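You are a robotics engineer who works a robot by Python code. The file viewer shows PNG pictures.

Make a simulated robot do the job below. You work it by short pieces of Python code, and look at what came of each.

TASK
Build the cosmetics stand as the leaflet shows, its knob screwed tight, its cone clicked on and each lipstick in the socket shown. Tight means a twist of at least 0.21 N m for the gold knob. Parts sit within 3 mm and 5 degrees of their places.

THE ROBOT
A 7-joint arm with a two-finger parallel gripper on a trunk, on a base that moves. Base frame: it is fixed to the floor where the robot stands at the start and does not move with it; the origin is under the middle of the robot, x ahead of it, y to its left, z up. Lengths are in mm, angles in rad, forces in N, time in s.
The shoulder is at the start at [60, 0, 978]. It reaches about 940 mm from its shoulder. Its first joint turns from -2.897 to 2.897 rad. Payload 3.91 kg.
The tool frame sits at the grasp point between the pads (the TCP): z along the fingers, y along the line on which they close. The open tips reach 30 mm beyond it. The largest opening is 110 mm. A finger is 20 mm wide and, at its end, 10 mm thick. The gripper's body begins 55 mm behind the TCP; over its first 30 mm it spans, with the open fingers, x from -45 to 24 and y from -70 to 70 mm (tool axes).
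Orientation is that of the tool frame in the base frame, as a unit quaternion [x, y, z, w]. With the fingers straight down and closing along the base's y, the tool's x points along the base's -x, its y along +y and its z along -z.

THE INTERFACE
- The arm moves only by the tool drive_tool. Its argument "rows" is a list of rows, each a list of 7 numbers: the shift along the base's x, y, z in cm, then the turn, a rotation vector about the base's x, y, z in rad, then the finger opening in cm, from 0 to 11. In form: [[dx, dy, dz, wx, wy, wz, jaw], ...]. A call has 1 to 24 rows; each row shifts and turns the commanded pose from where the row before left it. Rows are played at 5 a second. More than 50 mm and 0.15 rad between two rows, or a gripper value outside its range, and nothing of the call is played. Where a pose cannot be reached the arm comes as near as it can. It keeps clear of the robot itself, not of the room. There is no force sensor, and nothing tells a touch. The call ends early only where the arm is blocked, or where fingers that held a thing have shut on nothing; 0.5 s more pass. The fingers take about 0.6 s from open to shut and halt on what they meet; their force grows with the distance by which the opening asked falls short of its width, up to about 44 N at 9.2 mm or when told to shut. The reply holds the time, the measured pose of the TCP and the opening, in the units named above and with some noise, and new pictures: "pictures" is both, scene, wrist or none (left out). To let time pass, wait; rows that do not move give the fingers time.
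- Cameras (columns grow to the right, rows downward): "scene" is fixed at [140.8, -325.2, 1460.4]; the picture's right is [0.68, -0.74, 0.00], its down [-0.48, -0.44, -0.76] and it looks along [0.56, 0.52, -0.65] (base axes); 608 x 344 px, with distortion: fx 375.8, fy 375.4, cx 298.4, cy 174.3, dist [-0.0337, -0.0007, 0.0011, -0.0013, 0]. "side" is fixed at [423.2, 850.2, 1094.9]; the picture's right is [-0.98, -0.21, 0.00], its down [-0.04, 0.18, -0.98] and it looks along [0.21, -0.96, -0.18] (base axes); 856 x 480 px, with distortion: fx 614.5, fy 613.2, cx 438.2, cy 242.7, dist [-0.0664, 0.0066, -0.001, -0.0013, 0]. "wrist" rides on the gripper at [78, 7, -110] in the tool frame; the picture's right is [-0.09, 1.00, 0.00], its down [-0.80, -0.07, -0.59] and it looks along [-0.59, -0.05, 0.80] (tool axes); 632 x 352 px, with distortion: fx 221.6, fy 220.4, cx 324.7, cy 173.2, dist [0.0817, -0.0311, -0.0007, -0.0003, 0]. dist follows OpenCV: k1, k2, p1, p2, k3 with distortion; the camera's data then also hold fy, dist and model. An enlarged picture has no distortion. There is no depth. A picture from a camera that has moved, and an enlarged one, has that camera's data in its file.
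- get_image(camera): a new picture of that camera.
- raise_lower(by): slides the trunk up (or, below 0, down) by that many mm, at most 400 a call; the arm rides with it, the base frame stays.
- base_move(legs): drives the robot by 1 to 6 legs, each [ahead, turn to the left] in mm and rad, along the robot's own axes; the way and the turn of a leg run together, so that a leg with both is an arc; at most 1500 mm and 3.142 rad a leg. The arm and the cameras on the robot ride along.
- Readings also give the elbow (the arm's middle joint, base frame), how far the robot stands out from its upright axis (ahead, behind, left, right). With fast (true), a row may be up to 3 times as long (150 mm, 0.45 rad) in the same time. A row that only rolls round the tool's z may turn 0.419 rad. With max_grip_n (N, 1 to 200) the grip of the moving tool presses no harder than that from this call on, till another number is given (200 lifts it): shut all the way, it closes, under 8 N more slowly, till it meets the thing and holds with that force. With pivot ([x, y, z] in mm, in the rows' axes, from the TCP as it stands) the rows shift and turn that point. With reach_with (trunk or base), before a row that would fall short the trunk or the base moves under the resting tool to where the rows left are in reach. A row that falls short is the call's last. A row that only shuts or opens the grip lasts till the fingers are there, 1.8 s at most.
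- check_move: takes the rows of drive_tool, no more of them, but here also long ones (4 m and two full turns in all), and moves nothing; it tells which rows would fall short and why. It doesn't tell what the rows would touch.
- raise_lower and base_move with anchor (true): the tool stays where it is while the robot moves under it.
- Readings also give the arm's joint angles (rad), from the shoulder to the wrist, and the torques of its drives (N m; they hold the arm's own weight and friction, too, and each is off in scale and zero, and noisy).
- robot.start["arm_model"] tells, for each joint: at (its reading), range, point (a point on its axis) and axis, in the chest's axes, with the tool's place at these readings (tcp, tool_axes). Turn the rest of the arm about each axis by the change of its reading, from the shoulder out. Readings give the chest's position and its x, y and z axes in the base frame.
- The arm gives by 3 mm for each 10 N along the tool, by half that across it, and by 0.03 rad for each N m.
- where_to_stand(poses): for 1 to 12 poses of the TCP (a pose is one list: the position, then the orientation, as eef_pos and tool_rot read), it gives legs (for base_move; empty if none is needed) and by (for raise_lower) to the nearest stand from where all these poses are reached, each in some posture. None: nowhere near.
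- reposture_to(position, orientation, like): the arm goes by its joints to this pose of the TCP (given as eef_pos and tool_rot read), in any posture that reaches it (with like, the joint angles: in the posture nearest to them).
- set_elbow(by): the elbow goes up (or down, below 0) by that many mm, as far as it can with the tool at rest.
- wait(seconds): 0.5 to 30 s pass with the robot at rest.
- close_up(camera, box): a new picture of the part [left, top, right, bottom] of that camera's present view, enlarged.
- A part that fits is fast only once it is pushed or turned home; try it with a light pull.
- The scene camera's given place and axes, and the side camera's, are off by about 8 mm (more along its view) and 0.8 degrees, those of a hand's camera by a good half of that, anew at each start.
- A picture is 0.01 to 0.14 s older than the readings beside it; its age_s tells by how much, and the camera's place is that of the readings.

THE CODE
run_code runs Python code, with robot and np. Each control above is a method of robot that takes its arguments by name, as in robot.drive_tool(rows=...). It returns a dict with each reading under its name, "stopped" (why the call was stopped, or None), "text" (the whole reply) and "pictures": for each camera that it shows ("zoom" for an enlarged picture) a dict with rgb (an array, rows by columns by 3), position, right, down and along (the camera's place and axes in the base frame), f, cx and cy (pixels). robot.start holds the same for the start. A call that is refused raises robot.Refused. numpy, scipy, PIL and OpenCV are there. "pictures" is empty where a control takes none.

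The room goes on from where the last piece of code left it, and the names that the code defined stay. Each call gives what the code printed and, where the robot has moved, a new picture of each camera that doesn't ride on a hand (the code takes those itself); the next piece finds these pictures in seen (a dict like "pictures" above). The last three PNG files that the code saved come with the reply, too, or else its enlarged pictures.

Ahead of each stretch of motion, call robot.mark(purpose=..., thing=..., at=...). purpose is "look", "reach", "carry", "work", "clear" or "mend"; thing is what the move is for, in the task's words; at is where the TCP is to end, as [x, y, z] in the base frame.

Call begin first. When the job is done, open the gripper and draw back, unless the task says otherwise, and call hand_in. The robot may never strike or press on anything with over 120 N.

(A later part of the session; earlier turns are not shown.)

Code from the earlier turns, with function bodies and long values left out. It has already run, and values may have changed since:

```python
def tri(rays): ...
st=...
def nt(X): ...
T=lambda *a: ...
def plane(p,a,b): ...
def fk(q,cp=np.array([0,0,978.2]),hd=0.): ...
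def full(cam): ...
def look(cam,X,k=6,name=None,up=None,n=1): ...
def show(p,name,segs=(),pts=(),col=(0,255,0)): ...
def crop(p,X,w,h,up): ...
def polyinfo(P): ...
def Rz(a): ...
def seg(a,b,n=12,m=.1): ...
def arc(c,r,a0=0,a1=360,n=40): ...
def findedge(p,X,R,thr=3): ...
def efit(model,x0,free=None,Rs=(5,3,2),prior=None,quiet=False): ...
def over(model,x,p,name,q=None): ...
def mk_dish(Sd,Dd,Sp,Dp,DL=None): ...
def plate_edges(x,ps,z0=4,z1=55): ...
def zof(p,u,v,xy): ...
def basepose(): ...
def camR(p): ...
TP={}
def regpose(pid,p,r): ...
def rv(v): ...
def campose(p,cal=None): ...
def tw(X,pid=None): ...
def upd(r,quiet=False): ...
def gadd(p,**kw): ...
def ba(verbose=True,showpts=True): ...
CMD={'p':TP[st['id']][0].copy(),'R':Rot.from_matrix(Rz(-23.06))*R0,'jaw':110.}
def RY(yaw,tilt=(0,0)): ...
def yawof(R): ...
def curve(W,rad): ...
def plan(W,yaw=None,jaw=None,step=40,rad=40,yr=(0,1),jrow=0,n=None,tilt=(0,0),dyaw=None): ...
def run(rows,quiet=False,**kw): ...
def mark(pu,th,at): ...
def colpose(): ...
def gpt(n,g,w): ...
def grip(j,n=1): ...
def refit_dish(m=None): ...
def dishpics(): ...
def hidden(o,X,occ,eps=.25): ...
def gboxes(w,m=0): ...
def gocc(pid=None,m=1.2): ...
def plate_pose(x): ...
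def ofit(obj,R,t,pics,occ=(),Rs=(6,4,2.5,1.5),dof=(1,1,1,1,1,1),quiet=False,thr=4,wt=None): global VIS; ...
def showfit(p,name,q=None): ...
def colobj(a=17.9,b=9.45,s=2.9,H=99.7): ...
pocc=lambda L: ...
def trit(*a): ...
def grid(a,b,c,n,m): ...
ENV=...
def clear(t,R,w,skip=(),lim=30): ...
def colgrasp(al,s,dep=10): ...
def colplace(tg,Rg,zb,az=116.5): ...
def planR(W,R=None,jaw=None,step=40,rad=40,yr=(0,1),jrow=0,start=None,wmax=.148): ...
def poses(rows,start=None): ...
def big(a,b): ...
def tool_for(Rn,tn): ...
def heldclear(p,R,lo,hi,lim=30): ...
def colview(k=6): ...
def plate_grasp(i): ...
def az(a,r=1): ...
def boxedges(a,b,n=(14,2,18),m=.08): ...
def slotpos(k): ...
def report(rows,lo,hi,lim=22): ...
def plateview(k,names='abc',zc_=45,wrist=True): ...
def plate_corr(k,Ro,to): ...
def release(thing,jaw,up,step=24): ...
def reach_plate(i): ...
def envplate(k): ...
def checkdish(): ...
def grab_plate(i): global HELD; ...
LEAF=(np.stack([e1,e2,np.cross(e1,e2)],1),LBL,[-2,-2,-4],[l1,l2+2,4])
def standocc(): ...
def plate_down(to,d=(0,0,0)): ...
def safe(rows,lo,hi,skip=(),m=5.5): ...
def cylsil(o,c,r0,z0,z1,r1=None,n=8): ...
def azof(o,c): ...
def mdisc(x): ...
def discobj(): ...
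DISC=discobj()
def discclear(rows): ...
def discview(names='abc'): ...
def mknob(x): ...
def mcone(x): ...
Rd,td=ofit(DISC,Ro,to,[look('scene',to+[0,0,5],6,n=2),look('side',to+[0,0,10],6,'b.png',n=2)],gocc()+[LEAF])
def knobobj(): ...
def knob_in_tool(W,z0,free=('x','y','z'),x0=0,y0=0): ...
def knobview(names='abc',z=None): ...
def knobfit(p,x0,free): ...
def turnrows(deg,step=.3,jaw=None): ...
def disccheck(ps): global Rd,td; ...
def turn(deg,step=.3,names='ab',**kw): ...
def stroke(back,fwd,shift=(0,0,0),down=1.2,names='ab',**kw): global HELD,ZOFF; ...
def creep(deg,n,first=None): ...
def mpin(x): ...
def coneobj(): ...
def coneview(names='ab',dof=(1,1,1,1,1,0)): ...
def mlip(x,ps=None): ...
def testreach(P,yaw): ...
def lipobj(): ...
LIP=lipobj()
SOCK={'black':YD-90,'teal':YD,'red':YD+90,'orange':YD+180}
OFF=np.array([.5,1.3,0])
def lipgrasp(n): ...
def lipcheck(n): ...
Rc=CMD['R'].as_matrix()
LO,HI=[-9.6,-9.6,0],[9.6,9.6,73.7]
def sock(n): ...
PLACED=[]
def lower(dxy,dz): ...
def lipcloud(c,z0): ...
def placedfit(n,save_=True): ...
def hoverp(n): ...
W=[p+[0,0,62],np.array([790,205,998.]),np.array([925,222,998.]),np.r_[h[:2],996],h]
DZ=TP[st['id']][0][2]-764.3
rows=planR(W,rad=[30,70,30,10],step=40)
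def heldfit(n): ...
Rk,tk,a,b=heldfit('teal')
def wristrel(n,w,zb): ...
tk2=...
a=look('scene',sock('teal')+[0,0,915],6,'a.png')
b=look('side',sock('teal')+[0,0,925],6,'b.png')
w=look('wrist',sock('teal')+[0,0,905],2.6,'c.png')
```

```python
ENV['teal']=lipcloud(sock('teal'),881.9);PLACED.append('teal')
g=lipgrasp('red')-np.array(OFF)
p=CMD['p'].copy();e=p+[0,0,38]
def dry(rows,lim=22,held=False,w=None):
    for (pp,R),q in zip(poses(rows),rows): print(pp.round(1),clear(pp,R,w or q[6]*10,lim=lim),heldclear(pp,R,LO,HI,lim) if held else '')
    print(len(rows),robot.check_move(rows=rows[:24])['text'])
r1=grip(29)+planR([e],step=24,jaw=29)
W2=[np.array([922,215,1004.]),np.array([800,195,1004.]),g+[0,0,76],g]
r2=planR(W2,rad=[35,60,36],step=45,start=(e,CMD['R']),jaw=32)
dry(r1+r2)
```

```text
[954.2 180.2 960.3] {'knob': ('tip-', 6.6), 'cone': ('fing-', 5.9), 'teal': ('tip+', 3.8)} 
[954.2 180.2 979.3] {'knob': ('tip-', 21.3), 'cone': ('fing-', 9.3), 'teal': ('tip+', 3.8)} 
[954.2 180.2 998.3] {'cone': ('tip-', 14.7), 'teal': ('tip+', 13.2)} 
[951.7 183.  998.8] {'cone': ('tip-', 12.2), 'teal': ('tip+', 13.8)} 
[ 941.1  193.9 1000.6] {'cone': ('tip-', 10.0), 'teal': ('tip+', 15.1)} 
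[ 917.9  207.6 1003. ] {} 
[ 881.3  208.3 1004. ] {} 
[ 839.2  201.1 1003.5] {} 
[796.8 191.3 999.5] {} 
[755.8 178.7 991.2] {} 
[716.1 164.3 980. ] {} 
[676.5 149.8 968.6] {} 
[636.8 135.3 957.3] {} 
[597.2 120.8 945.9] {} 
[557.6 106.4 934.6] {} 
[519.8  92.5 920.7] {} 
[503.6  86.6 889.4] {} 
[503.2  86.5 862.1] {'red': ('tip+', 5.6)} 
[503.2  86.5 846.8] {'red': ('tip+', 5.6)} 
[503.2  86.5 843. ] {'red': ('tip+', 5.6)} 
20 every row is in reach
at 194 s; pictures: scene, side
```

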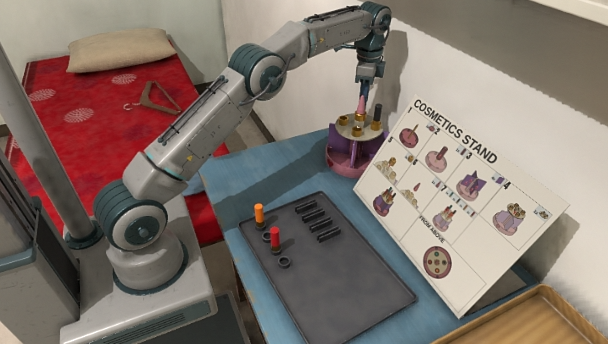

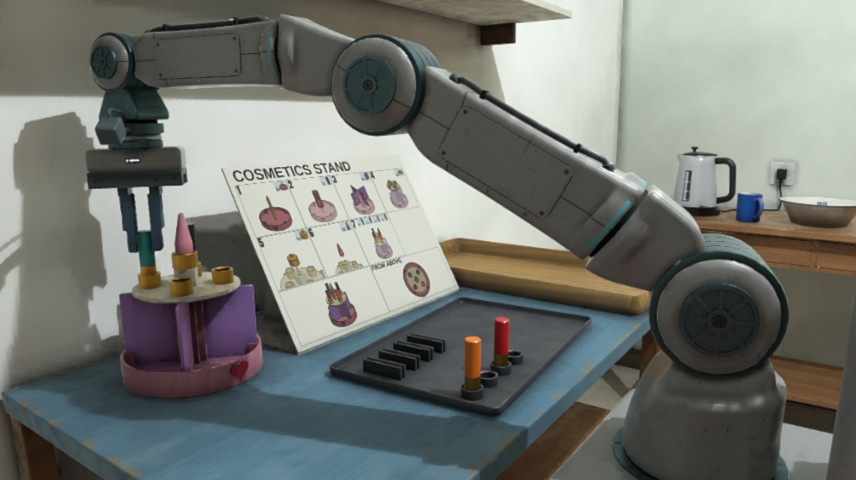

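```python
mark('clear','teal lipstick',e)
p=CMD['p'].copy()
run([[0,0,-.12,0,0,0,2.9]]+planR([e],step=24,jaw=29,start=(p-[0,0,1.2],CMD['R'])),True)
mark('reach','red lipstick',lipgrasp('red'))
W2=[np.array([927,221,1004.]),np.array([800,195,1004.]),g+[0,0,76],g]
rows=planR(W2,rad=[35,60,36],step=45,jaw=33,jrow=5)
safe(rows,None,None,m=5)
r=run(rows)
d=lipcheck('red');print(d)
a,b=placedfit('teal')
```

```text
17 {'g:wall': 26.6, 'g:cone': 14.3, 'g:teal': 13.5, 'g:red': 6.1} every row is in reach
t 198.7 pos [503.2  88.3 839.4] yaw,ty,tx [-63.5    0.28  -0.23] w 32.9 stop None
  q [0.007, 0.023, -0.281, 2.494, 0.003, 0.625, 0.417] tau [-0.17, -8.53, 0.61, -6.15, -0.04, 0.09, -0.03] elbow [322.1, 240.0, 1310.5] chest [231.0, 290.2, 927.8]
  mean pose [503.09  88.41 840.07] [-63.51   0.27  -0.18] id 90
  cmd [503.24  86.49 843.  ] -63.3 rows 17
t [502.87  88.25 764.3 ] ypr [ 0.  0. -0.] sd [0.08 0.11] n [79] med 0.35
in tool [-0.03 -0.17 15.77]
[ -0.22  -0.16 -15.77]
t [955.24 181.95 882.26] ypr [ 0.    0.06 -0.03] sd [0.38 0.41 0.07 0.45 0.41] n [28, 66] med 0.09
teal bottom - socket [  0.2    0.74 882.26] tilt 0.07
at 199 s; pictures: scene, side, a.png, b.png, c.png
```

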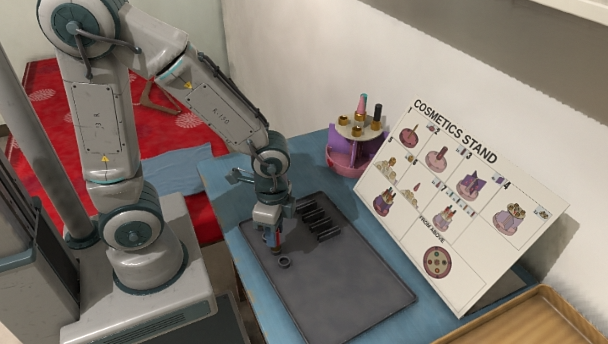

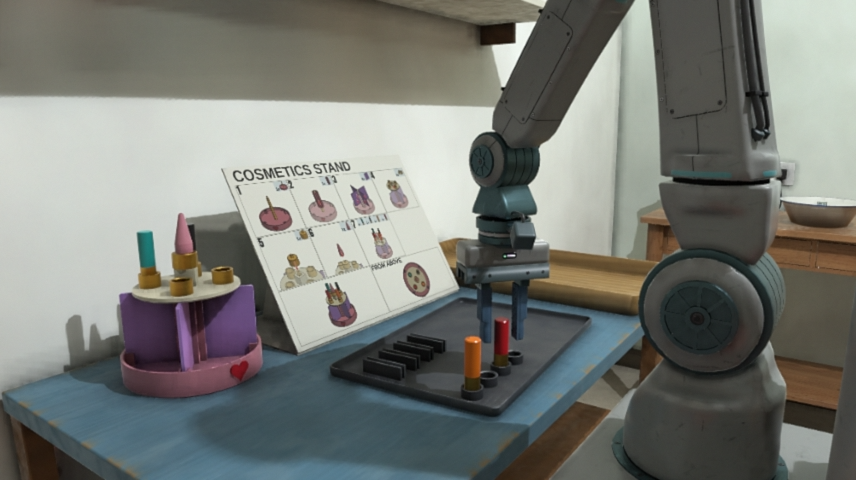

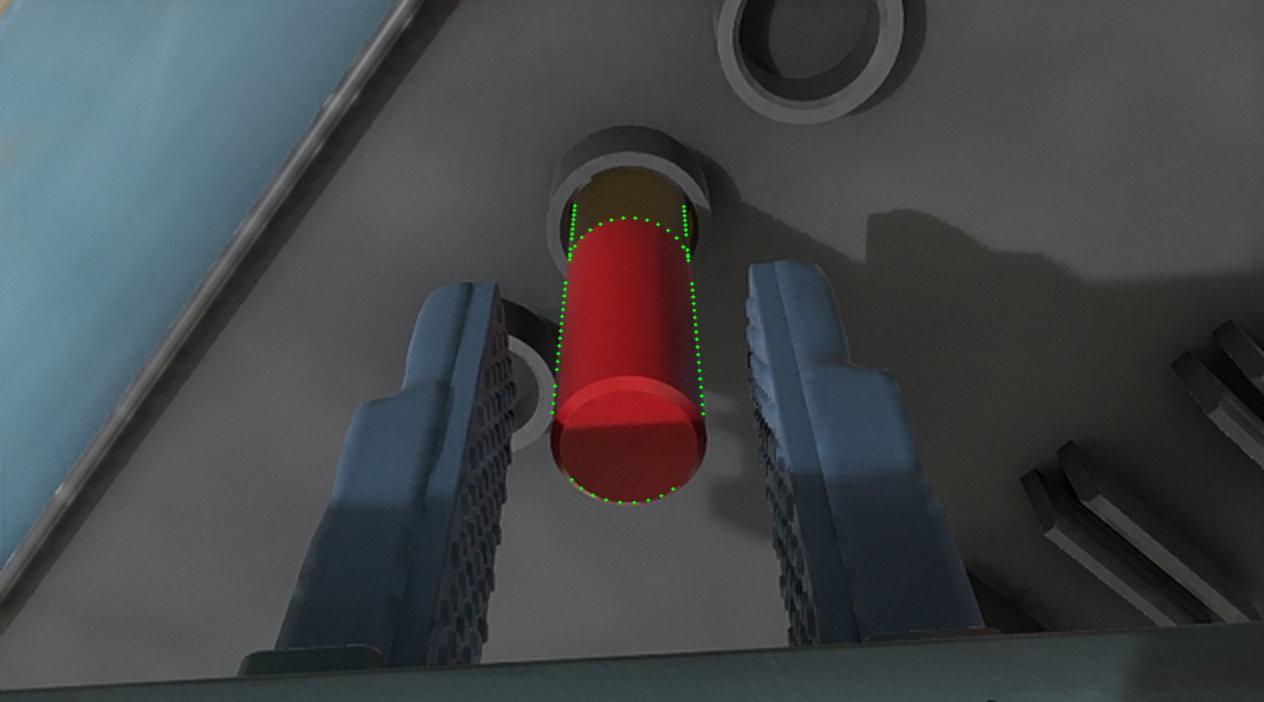

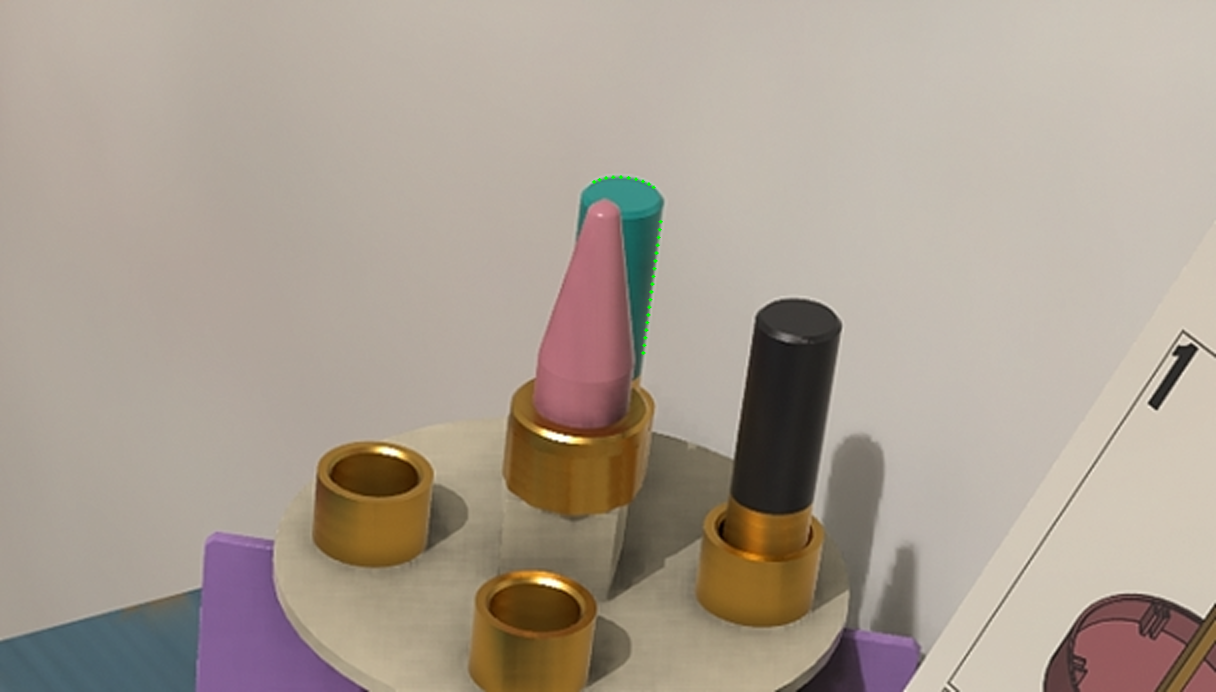

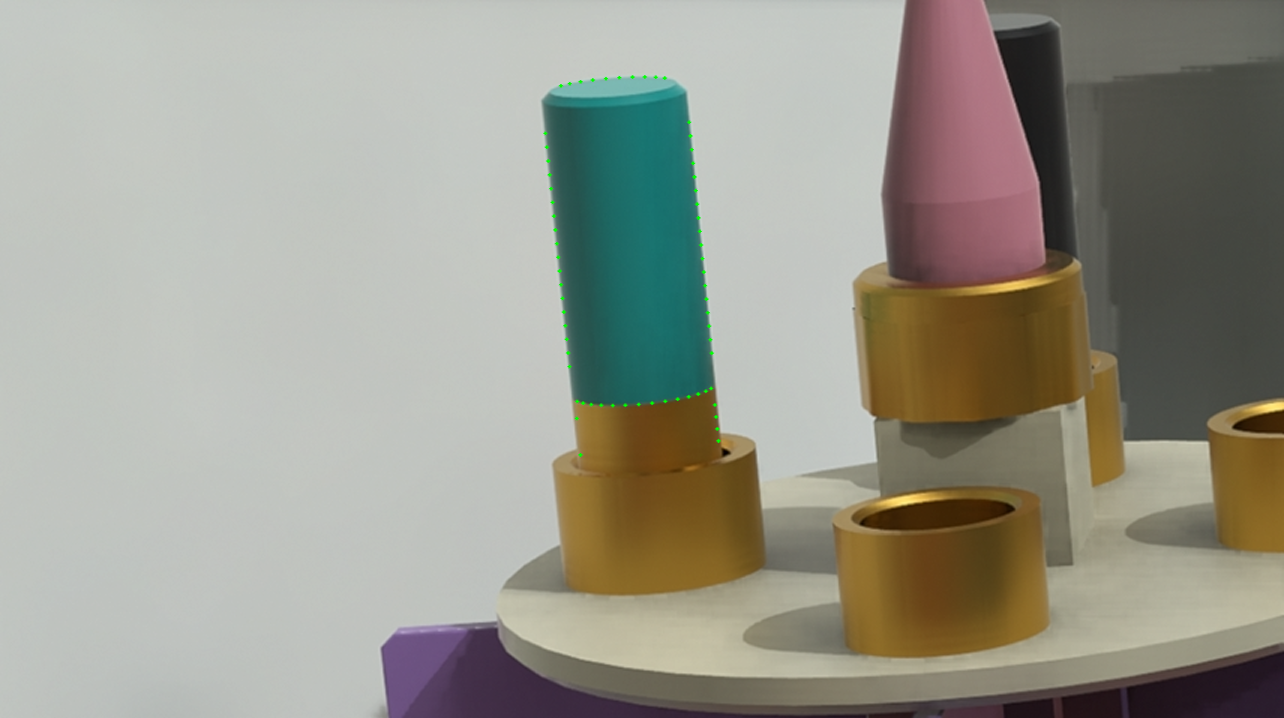

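```python
ENV.pop('red')
OFF2=np.array([0.2,1.9,0])
h=hoverp('red');p=CMD['p'].copy()
W=[p+[0,0,62],np.array([780,185,1000.]),np.r_[h[:2],998],h]
safe(planR(W,rad=[30,70,12],step=42,jaw=0),LO,HI,skip=('h:disc',))
r=run(grip(0),True);print(st['w'],TP[st['id']][0])
assert 14<st['w']<21
DZ=TP[st['id']][0][2]-764.3
mark('carry','red lipstick',sock('red')+[0,0,881.9+DZ])
r=run(planR(W,rad=[30,70,12],step=42)+grip(0));print(st['w'])
Rk,tk,a,b=heldfit('red')
w=look('wrist',sock('red')+[0,0,905],2.6,'c.png')
wristrel('red',w,tk[2])
```

```text
16 {'h:disc': 5.5, 'h:knob': 16.9, 'h:cone': 20.9, 'g:cone': 28.8} every row is in reach
17.8 [503.06  88.51 840.17]
t 203.0 pos [893.3 200.6 983. ] yaw,ty,tx [-63.5    0.12  -0.19] w 17.8 stop None
  q [-0.298, 0.648, -0.009, 1.091, 0.002, 1.407, 0.998] tau [0.03, -22.87, 0.13, -8.53, 0.02, 0.07, -0.04] elbow [543.7, 238.6, 1210.6] chest [230.9, 290.3, 927.8]
  mean pose [893.53 201.51 982.98] [-63.5    0.1   -0.14] id 92
  cmd [893.14 199.95 984.  ] -63.3 rows 17
17.8
t [893.09 200.98 906.56] ypr [-0.    0.3   0.52] sd [0.18 0.2  0.09 0.3  0.3 ] n [49, 47] med 0.16
bottom - socket [ -0.25  -0.88 906.56] axis [ 0.3  -0.52 57.3 ]  TCP - socket [  0.19  -0.34 982.98]
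t [893.65 200.96 906.56] ypr [ 0.  0. -0.] sd [0.15 0.12] n [35] med 0.32
t [914.34 161.08 876.72] ypr [26.54 -0.04 -0.13] sd [0.1  0.1  0.13] n [119] med 0.28
wrist: lip - socket [ -0.18  -1.3  906.56]
at 203 s; pictures: scene, side, a.png, b.png, c.png
```

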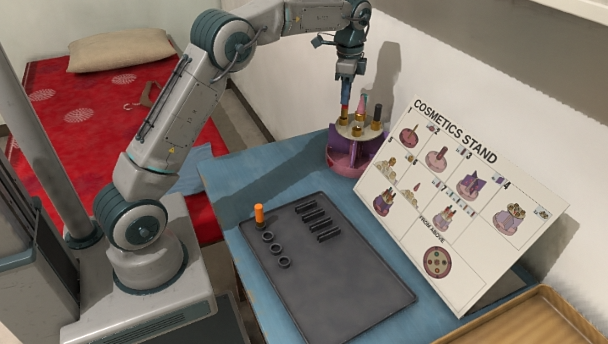

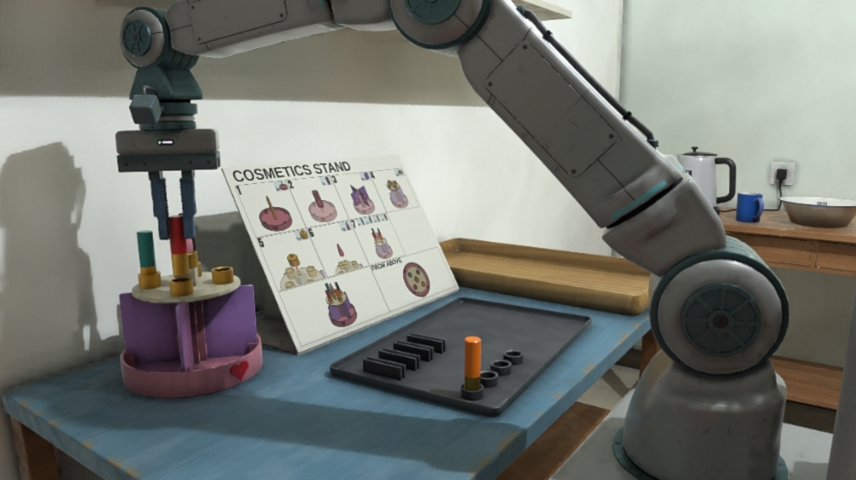

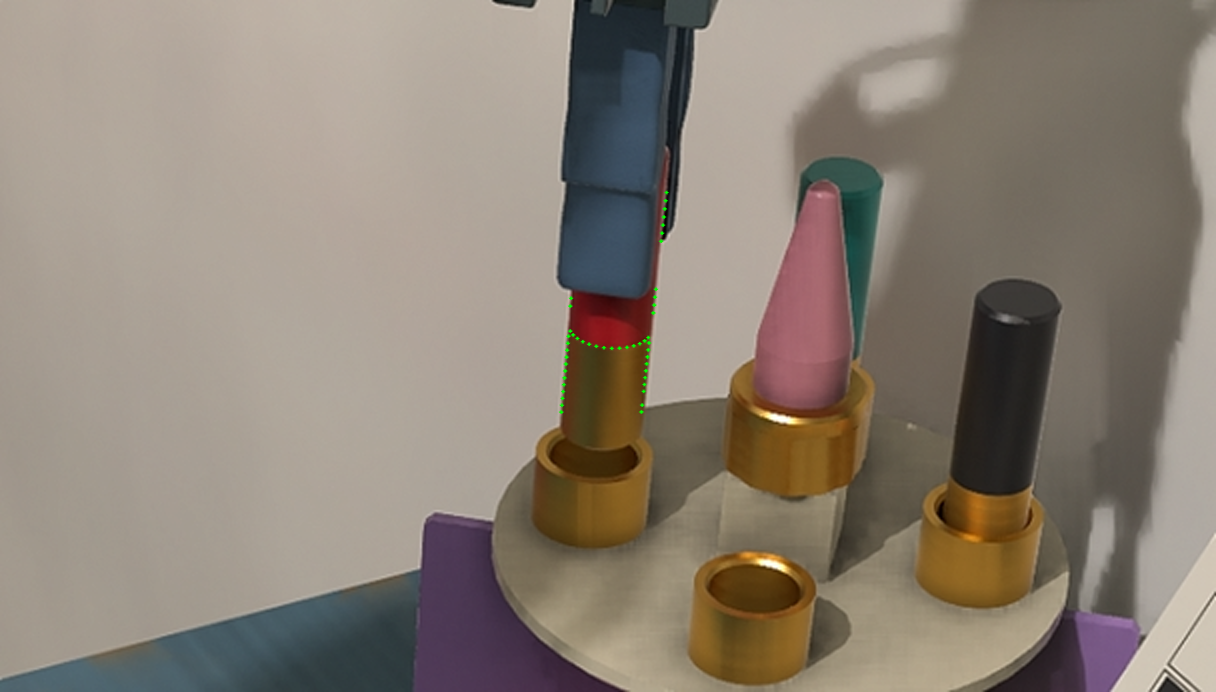

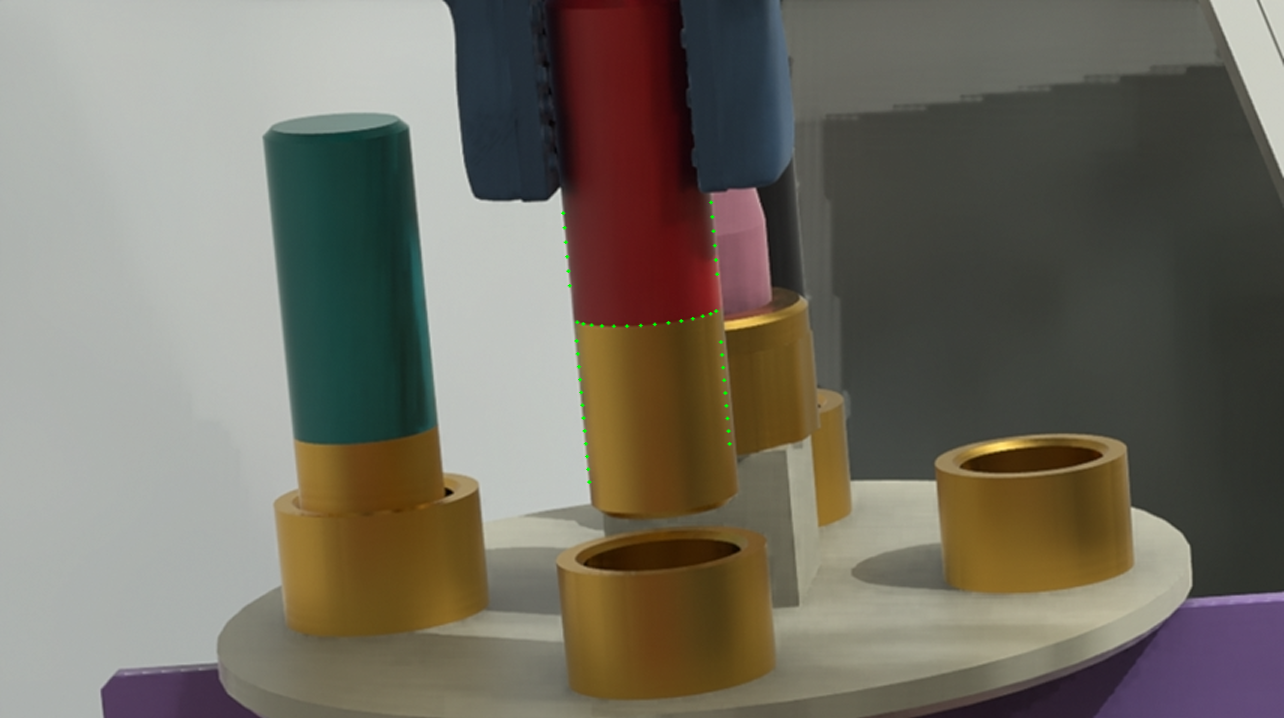

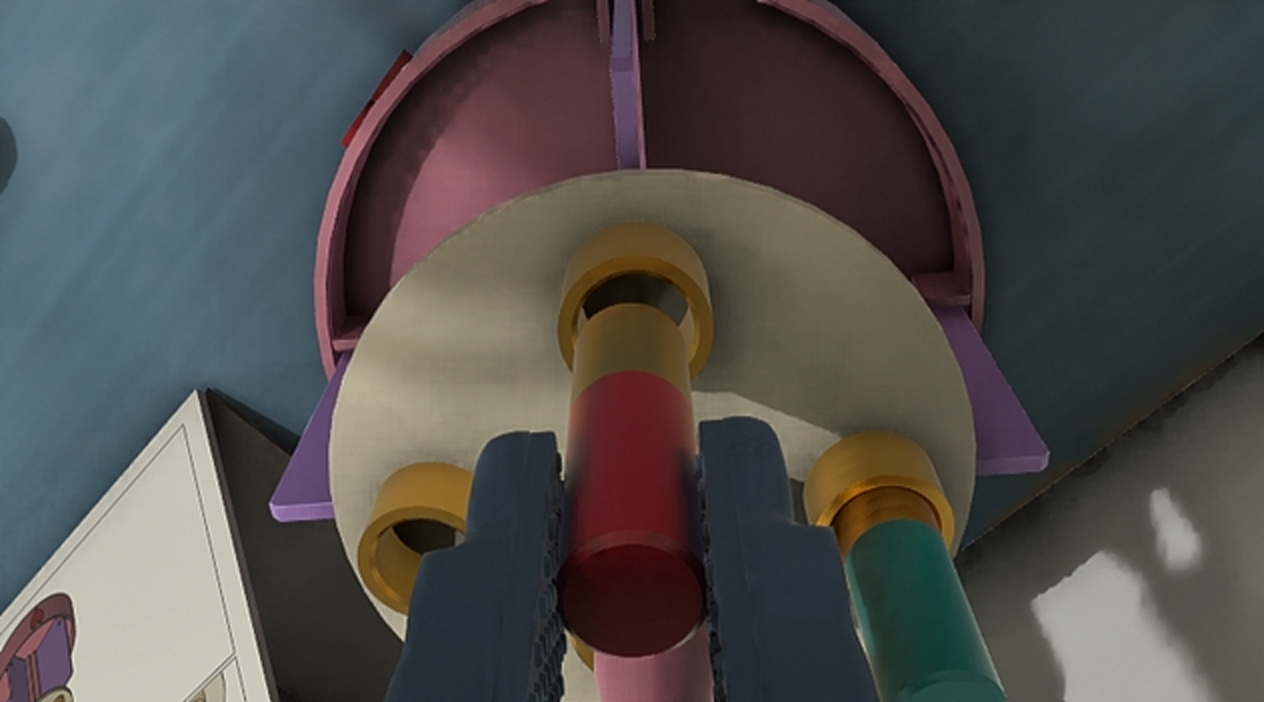

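```python
r=lower([0.0,0.85],25.3)
print('bottom',TP[st['id']][0][2]-DZ)
a=look('scene',sock('red')+[0,0,915],6,'a.png');b=look('side',sock('red')+[0,0,925],6,'b.png')
ENV['red']=lipcloud(sock('red'),881.9);PLACED.append('red')
g=lipgrasp('orange')-np.array(OFF)+[0,0,1.5]
p=CMD['p'].copy();e=p+[0,0,42]
r1=grip(32)+planR([e],step=24,jaw=32)
W2=[np.array([800,196,1003.]),g+[0,0,76],g]
r2=planR(W2,rad=[60,36],step=45,start=(e,CMD['R']),jaw=32)
dry(r1+r2)
```

```text
t 204.6 pos [894.  202.2 957. ] yaw,ty,tx [-63.5    0.12  -0.19] w 17.8 stop None
  q [-0.302, 0.654, -0.009, 1.147, 0.003, 1.342, 1.0] tau [1.03, -20.91, -0.05, -7.51, -0.02, 0.24, -0.08] elbow [544.3, 241.7, 1205.7] chest [230.9, 290.4, 927.9]
  mean pose [894.26 202.45 958.03] [-63.49   0.12  -0.22] id 93
  cmd [893.14 200.8  958.7 ] -63.3 rows 7
bottom 882.1580760466982
[893.1 200.8 958.7] {'red': ('tip+', 5.8)} 
[893.1 200.8 979.7] {'red': ('tip+', 5.8)} 
[ 893.1  200.8 1000.7] {'red': ('tip+', 16.2)} 
[ 888.4  200.6 1000.8] {'red': ('tip+', 15.3)} 
[ 869.9  199.6 1001.3] {'red': ('tip+', 15.7)} 
[ 838.1  197.9 1001.4] {} 
[798.1 195.  997.9] {} 
[757.  191.2 989.6] {} 
[716.8 186.9 977.7] {} 
[676.6 182.5 965.4] {} 
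[636.5 178.1 953.2] {} 
[596.4 173.8 941. ] {} 
[556.4 169.4 928.4] {} 
[530.8 166.6 899.4] {} 
[529.  166.4 867.8] {'orange': ('tip+', 5.5)} 
[529.  166.4 849.2] {'orange': ('tip+', 5.5)} 
[529.  166.4 844.5] {'orange': ('tip+', 5.5)} 
17 every row is in reach
at 205 s; pictures: scene, side, a.png, b.png
```

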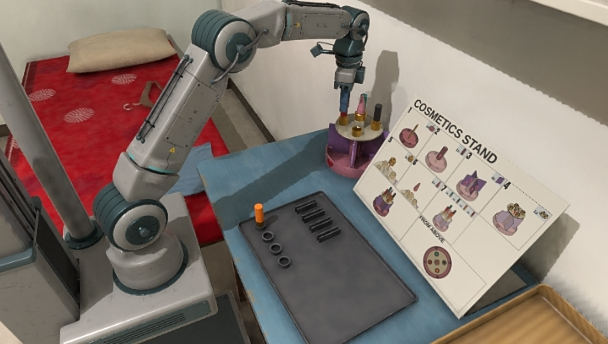

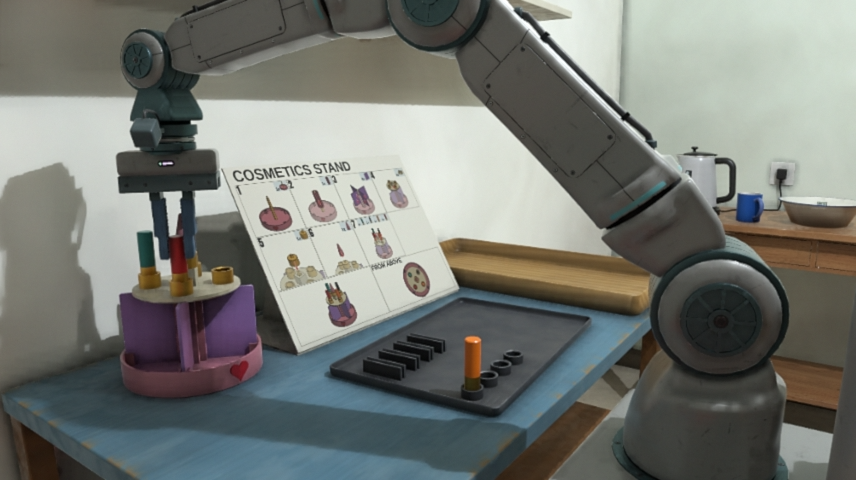

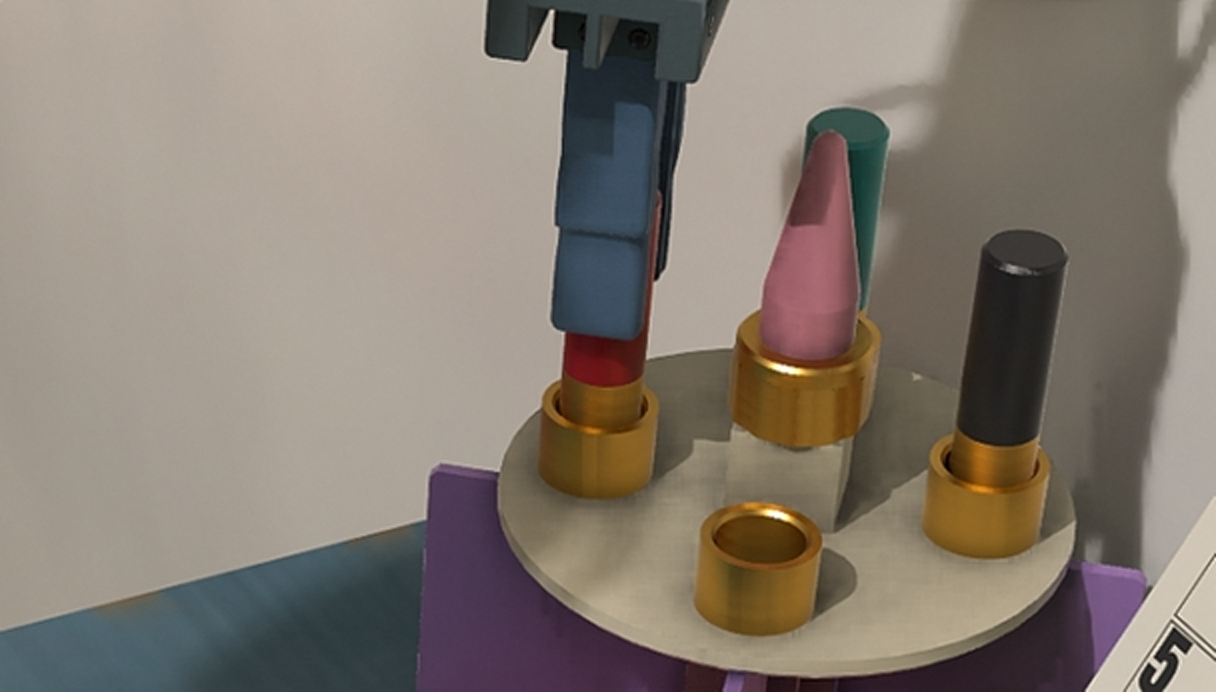

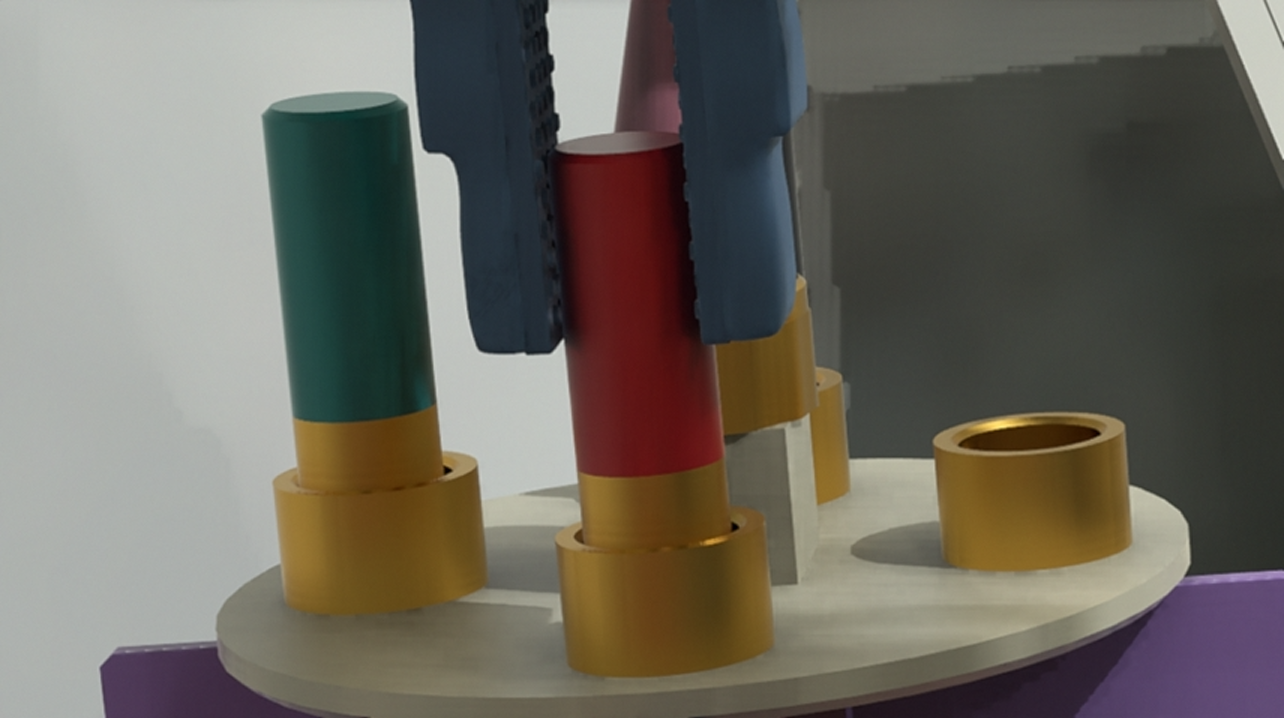

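```python
release('red lipstick',32,42)
mark('reach','orange lipstick',lipgrasp('orange'))
rows=planR(W2,rad=[60,36],step=45)
safe(rows,None,None,m=5)
r=run(rows)
d=lipcheck('orange');print(d)
a,b=placedfit('red')
```

```text
14 {'g:red': 15.3, 'g:orange': 5.6} every row is in reach
t 209.0 pos [528.9 168.1 843.5] yaw,ty,tx [-63.6    0.06  -0.1 ] w 32.2 stop None
  q [-0.147, -0.031, -0.129, 2.545, -0.01, 0.628, 0.731] tau [0.28, -7.14, 0.13, -5.64, 0.01, -0.04, -0.04] elbow [310.3, 256.3, 1308.6] chest [230.8, 290.3, 927.8]
  mean pose [528.73 168.15 843.09] [-63.57   0.05  -0.09] id 95
  cmd [528.99 166.41 844.5 ] -63.3 rows 14
t [529.04 167.87 764.3 ] ypr [ 0.  0. -0.] sd [0.09 0.11] n [68] med 0.36
in tool [-0.37  0.18 18.79]
[  0.31  -0.28 -18.79]
t [892.63 201.71 882.21] ypr [ 0.    0.33 -0.31] sd [0.29 0.33 0.07 0.36 0.32] n [67, 65] med 0.1
red bottom - socket [ -0.71  -0.14 882.21] tilt 0.45
at 209 s; pictures: scene, side, a.png, b.png, c.png
```

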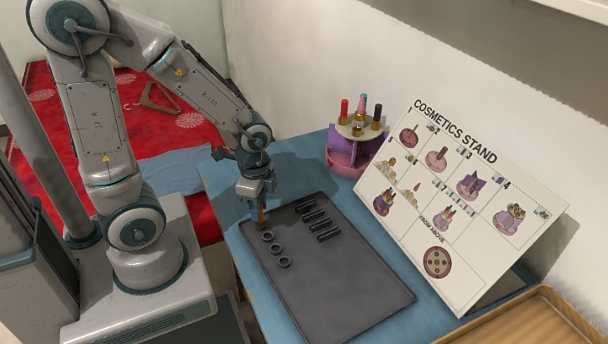

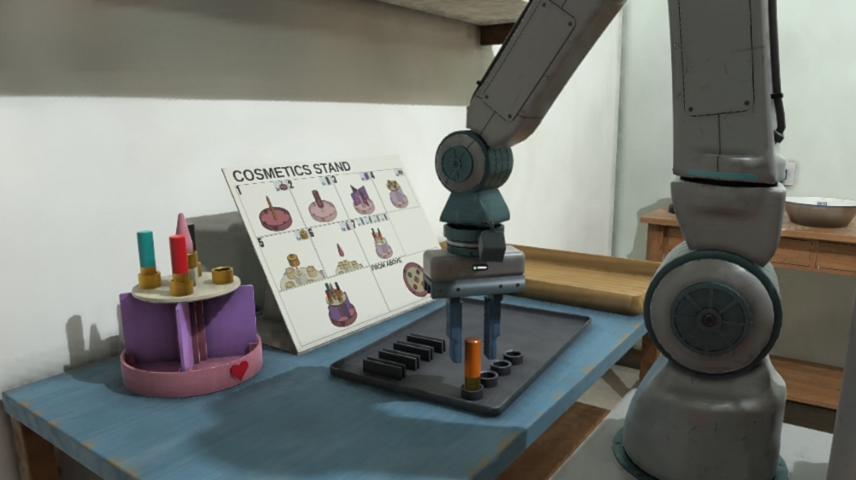

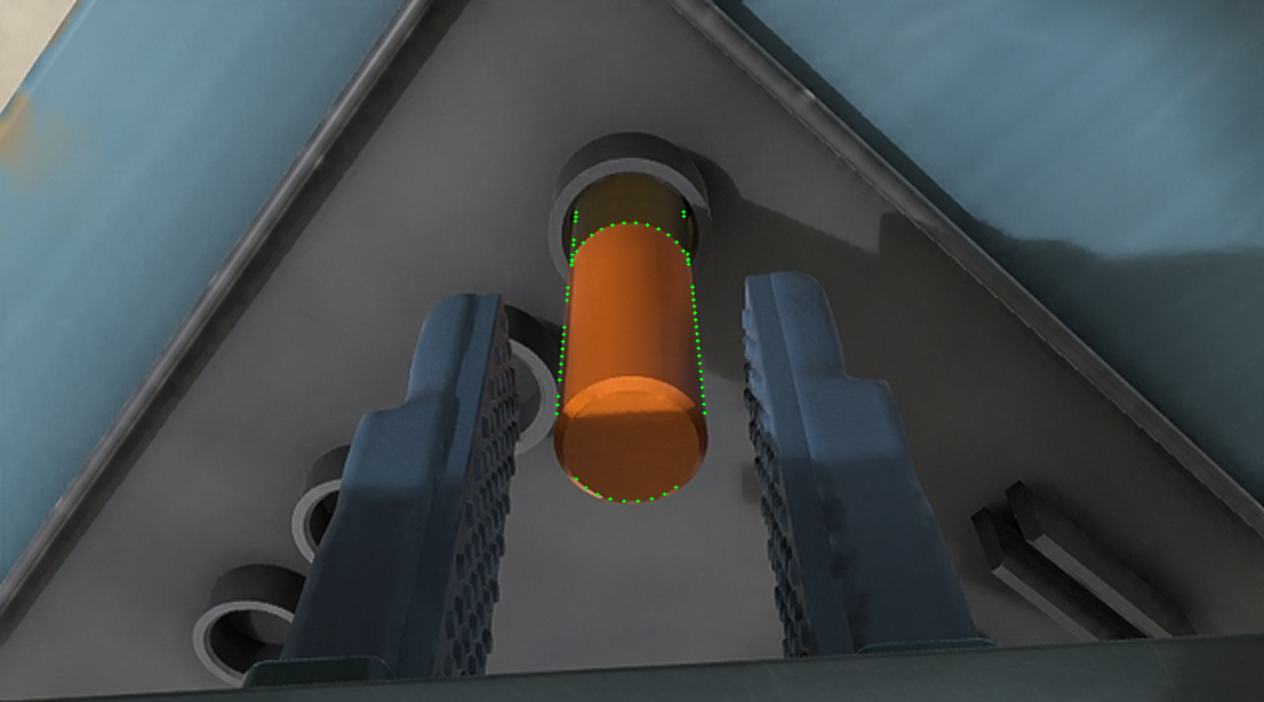

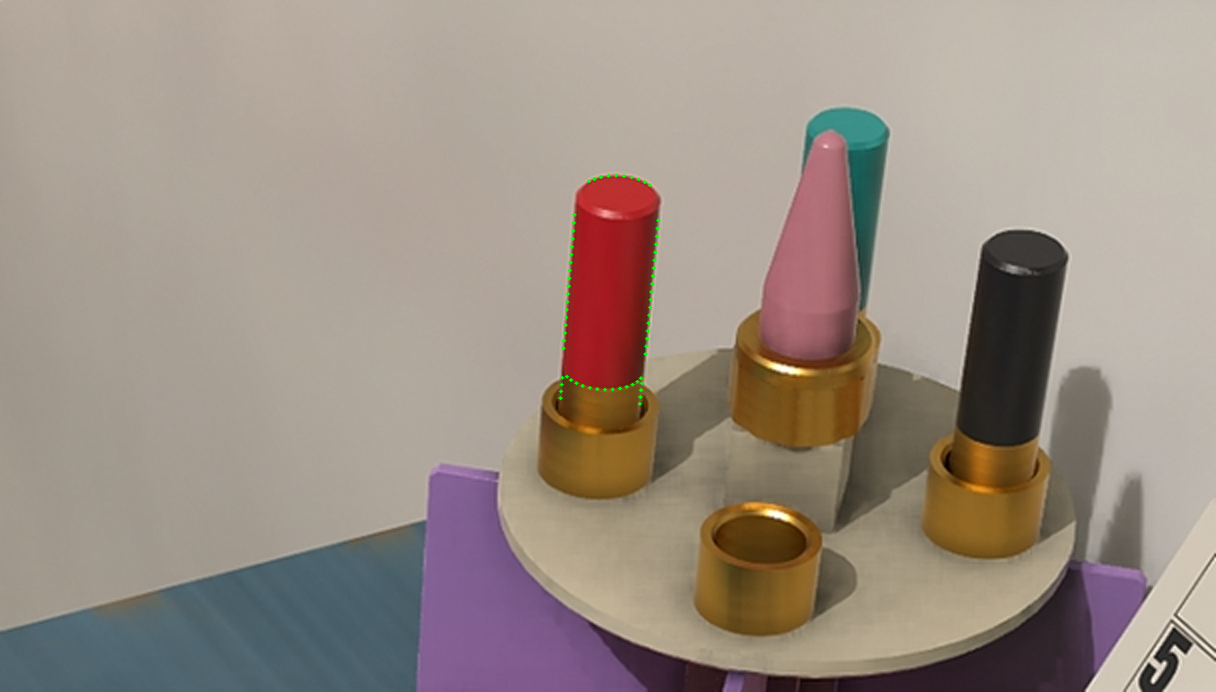

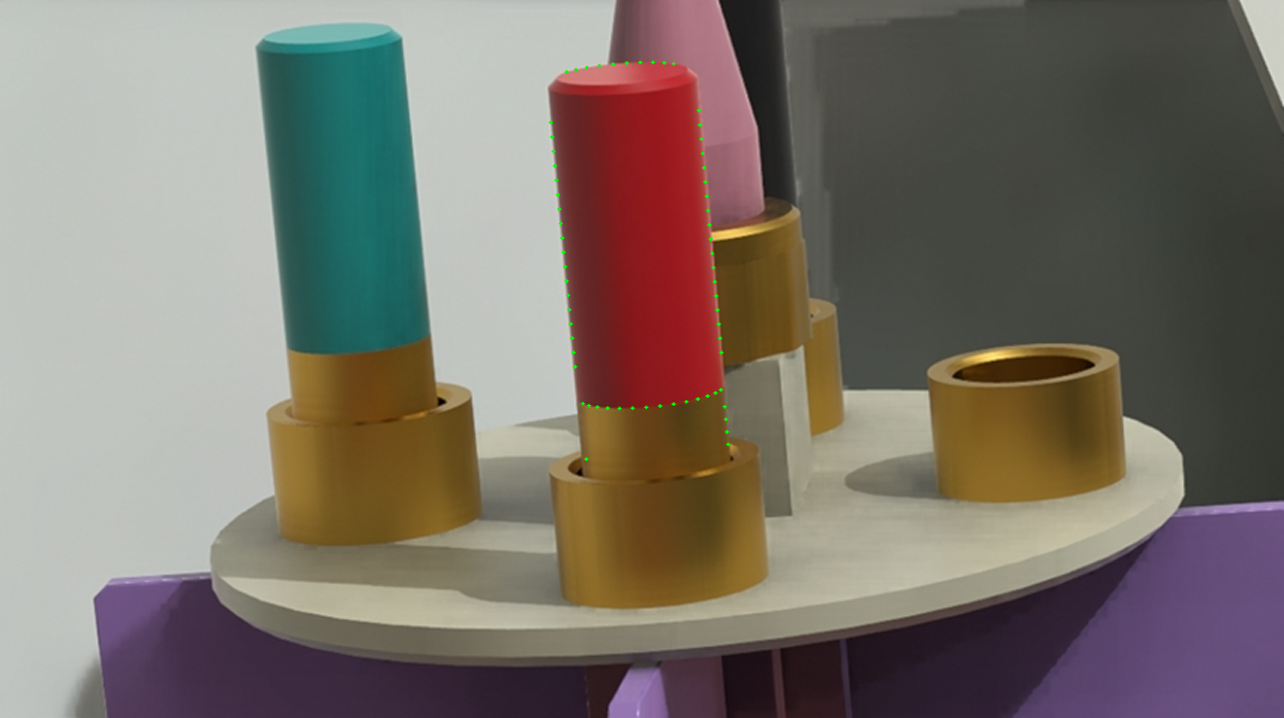

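```python
ENV.pop('orange')
OFF2=np.array([0.3,1.2,-1.5])
h=hoverp('orange');p=CMD['p'].copy()
W=[p+[0,0,62],np.array([770,148,1002.]),np.r_[h[:2],1000],h]
safe(planR(W,rad=[30,60,12],step=42,jaw=0),LO,HI,skip=('h:disc',))
print(clear(h-[0,0,24],Rc,29,lim=30))
r=run(grip(0),True);print(st['w'],TP[st['id']][0])
assert 14<st['w']<21
DZ=TP[st['id']][0][2]-764.3
mark('carry','orange lipstick',sock('orange')+[0,0,881.9+DZ])
r=run(planR(W,rad=[30,60,12],step=42)+grip(0));print(st['w'])
Rk,tk,a,b=heldfit('orange')
w=look('wrist',sock('orange')+[0,0,905],2.6,'c.png')
wristrel('orange',w,tk[2])
```

```text
14 {'h:disc': 7.0, 'g:cone': 11.8, 'h:knob': 19.6, 'h:cone': 23.6, 'g:knob': 26.4} every row is in reach
{'post': ('tip+', 25.1), 'knob': ('tip+', 9.5), 'cone': ('fing+', 8.6), 'black': ('fing+', 27.6), 'red': ('fing+', 29.1)}
18.0 [528.77 168.17 843.15]
t 212.8 pos [873.3 140.7 984.4] yaw,ty,tx [-63.6    0.06  -0.1 ] w 18.0 stop None
  q [-0.215, 0.614, -0.042, 1.141, 0.023, 1.388, 0.883] tau [0.12, -22.6, -0.06, -8.74, 0.02, -0.06, -0.1] elbow [530.0, 216.5, 1217.7] chest [231.0, 290.3, 927.8]
  mean pose [873.52 141.02 984.96] [-63.6    0.04  -0.1 ] id 97
  cmd [872.4  138.96 985.5 ] -63.3 rows 15
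18.0
t [874.05 140.29 905.66] ypr [ 0.    0.09 -0.42] sd [0.19 0.22 0.1  0.52 0.4 ] n [44, 56] med 0.19
bottom - socket [  1.35   0.13 905.66] axis [ 0.09  0.42 57.3 ]  TCP - socket [  0.82   0.86 984.96]
t [873.5  140.32 905.66] ypr [ 0.  0. -0.] sd [0.12 0.11] n [43] med 0.28
t [913.55 160.33 876.72] ypr [26.43 -0.04 -0.13] sd [0.08 0.07 0.11] n [112] med 0.18
wrist: lip - socket [  1.17   0.42 905.66]
at 213 s; pictures: scene, side, a.png, b.png, c.png
```

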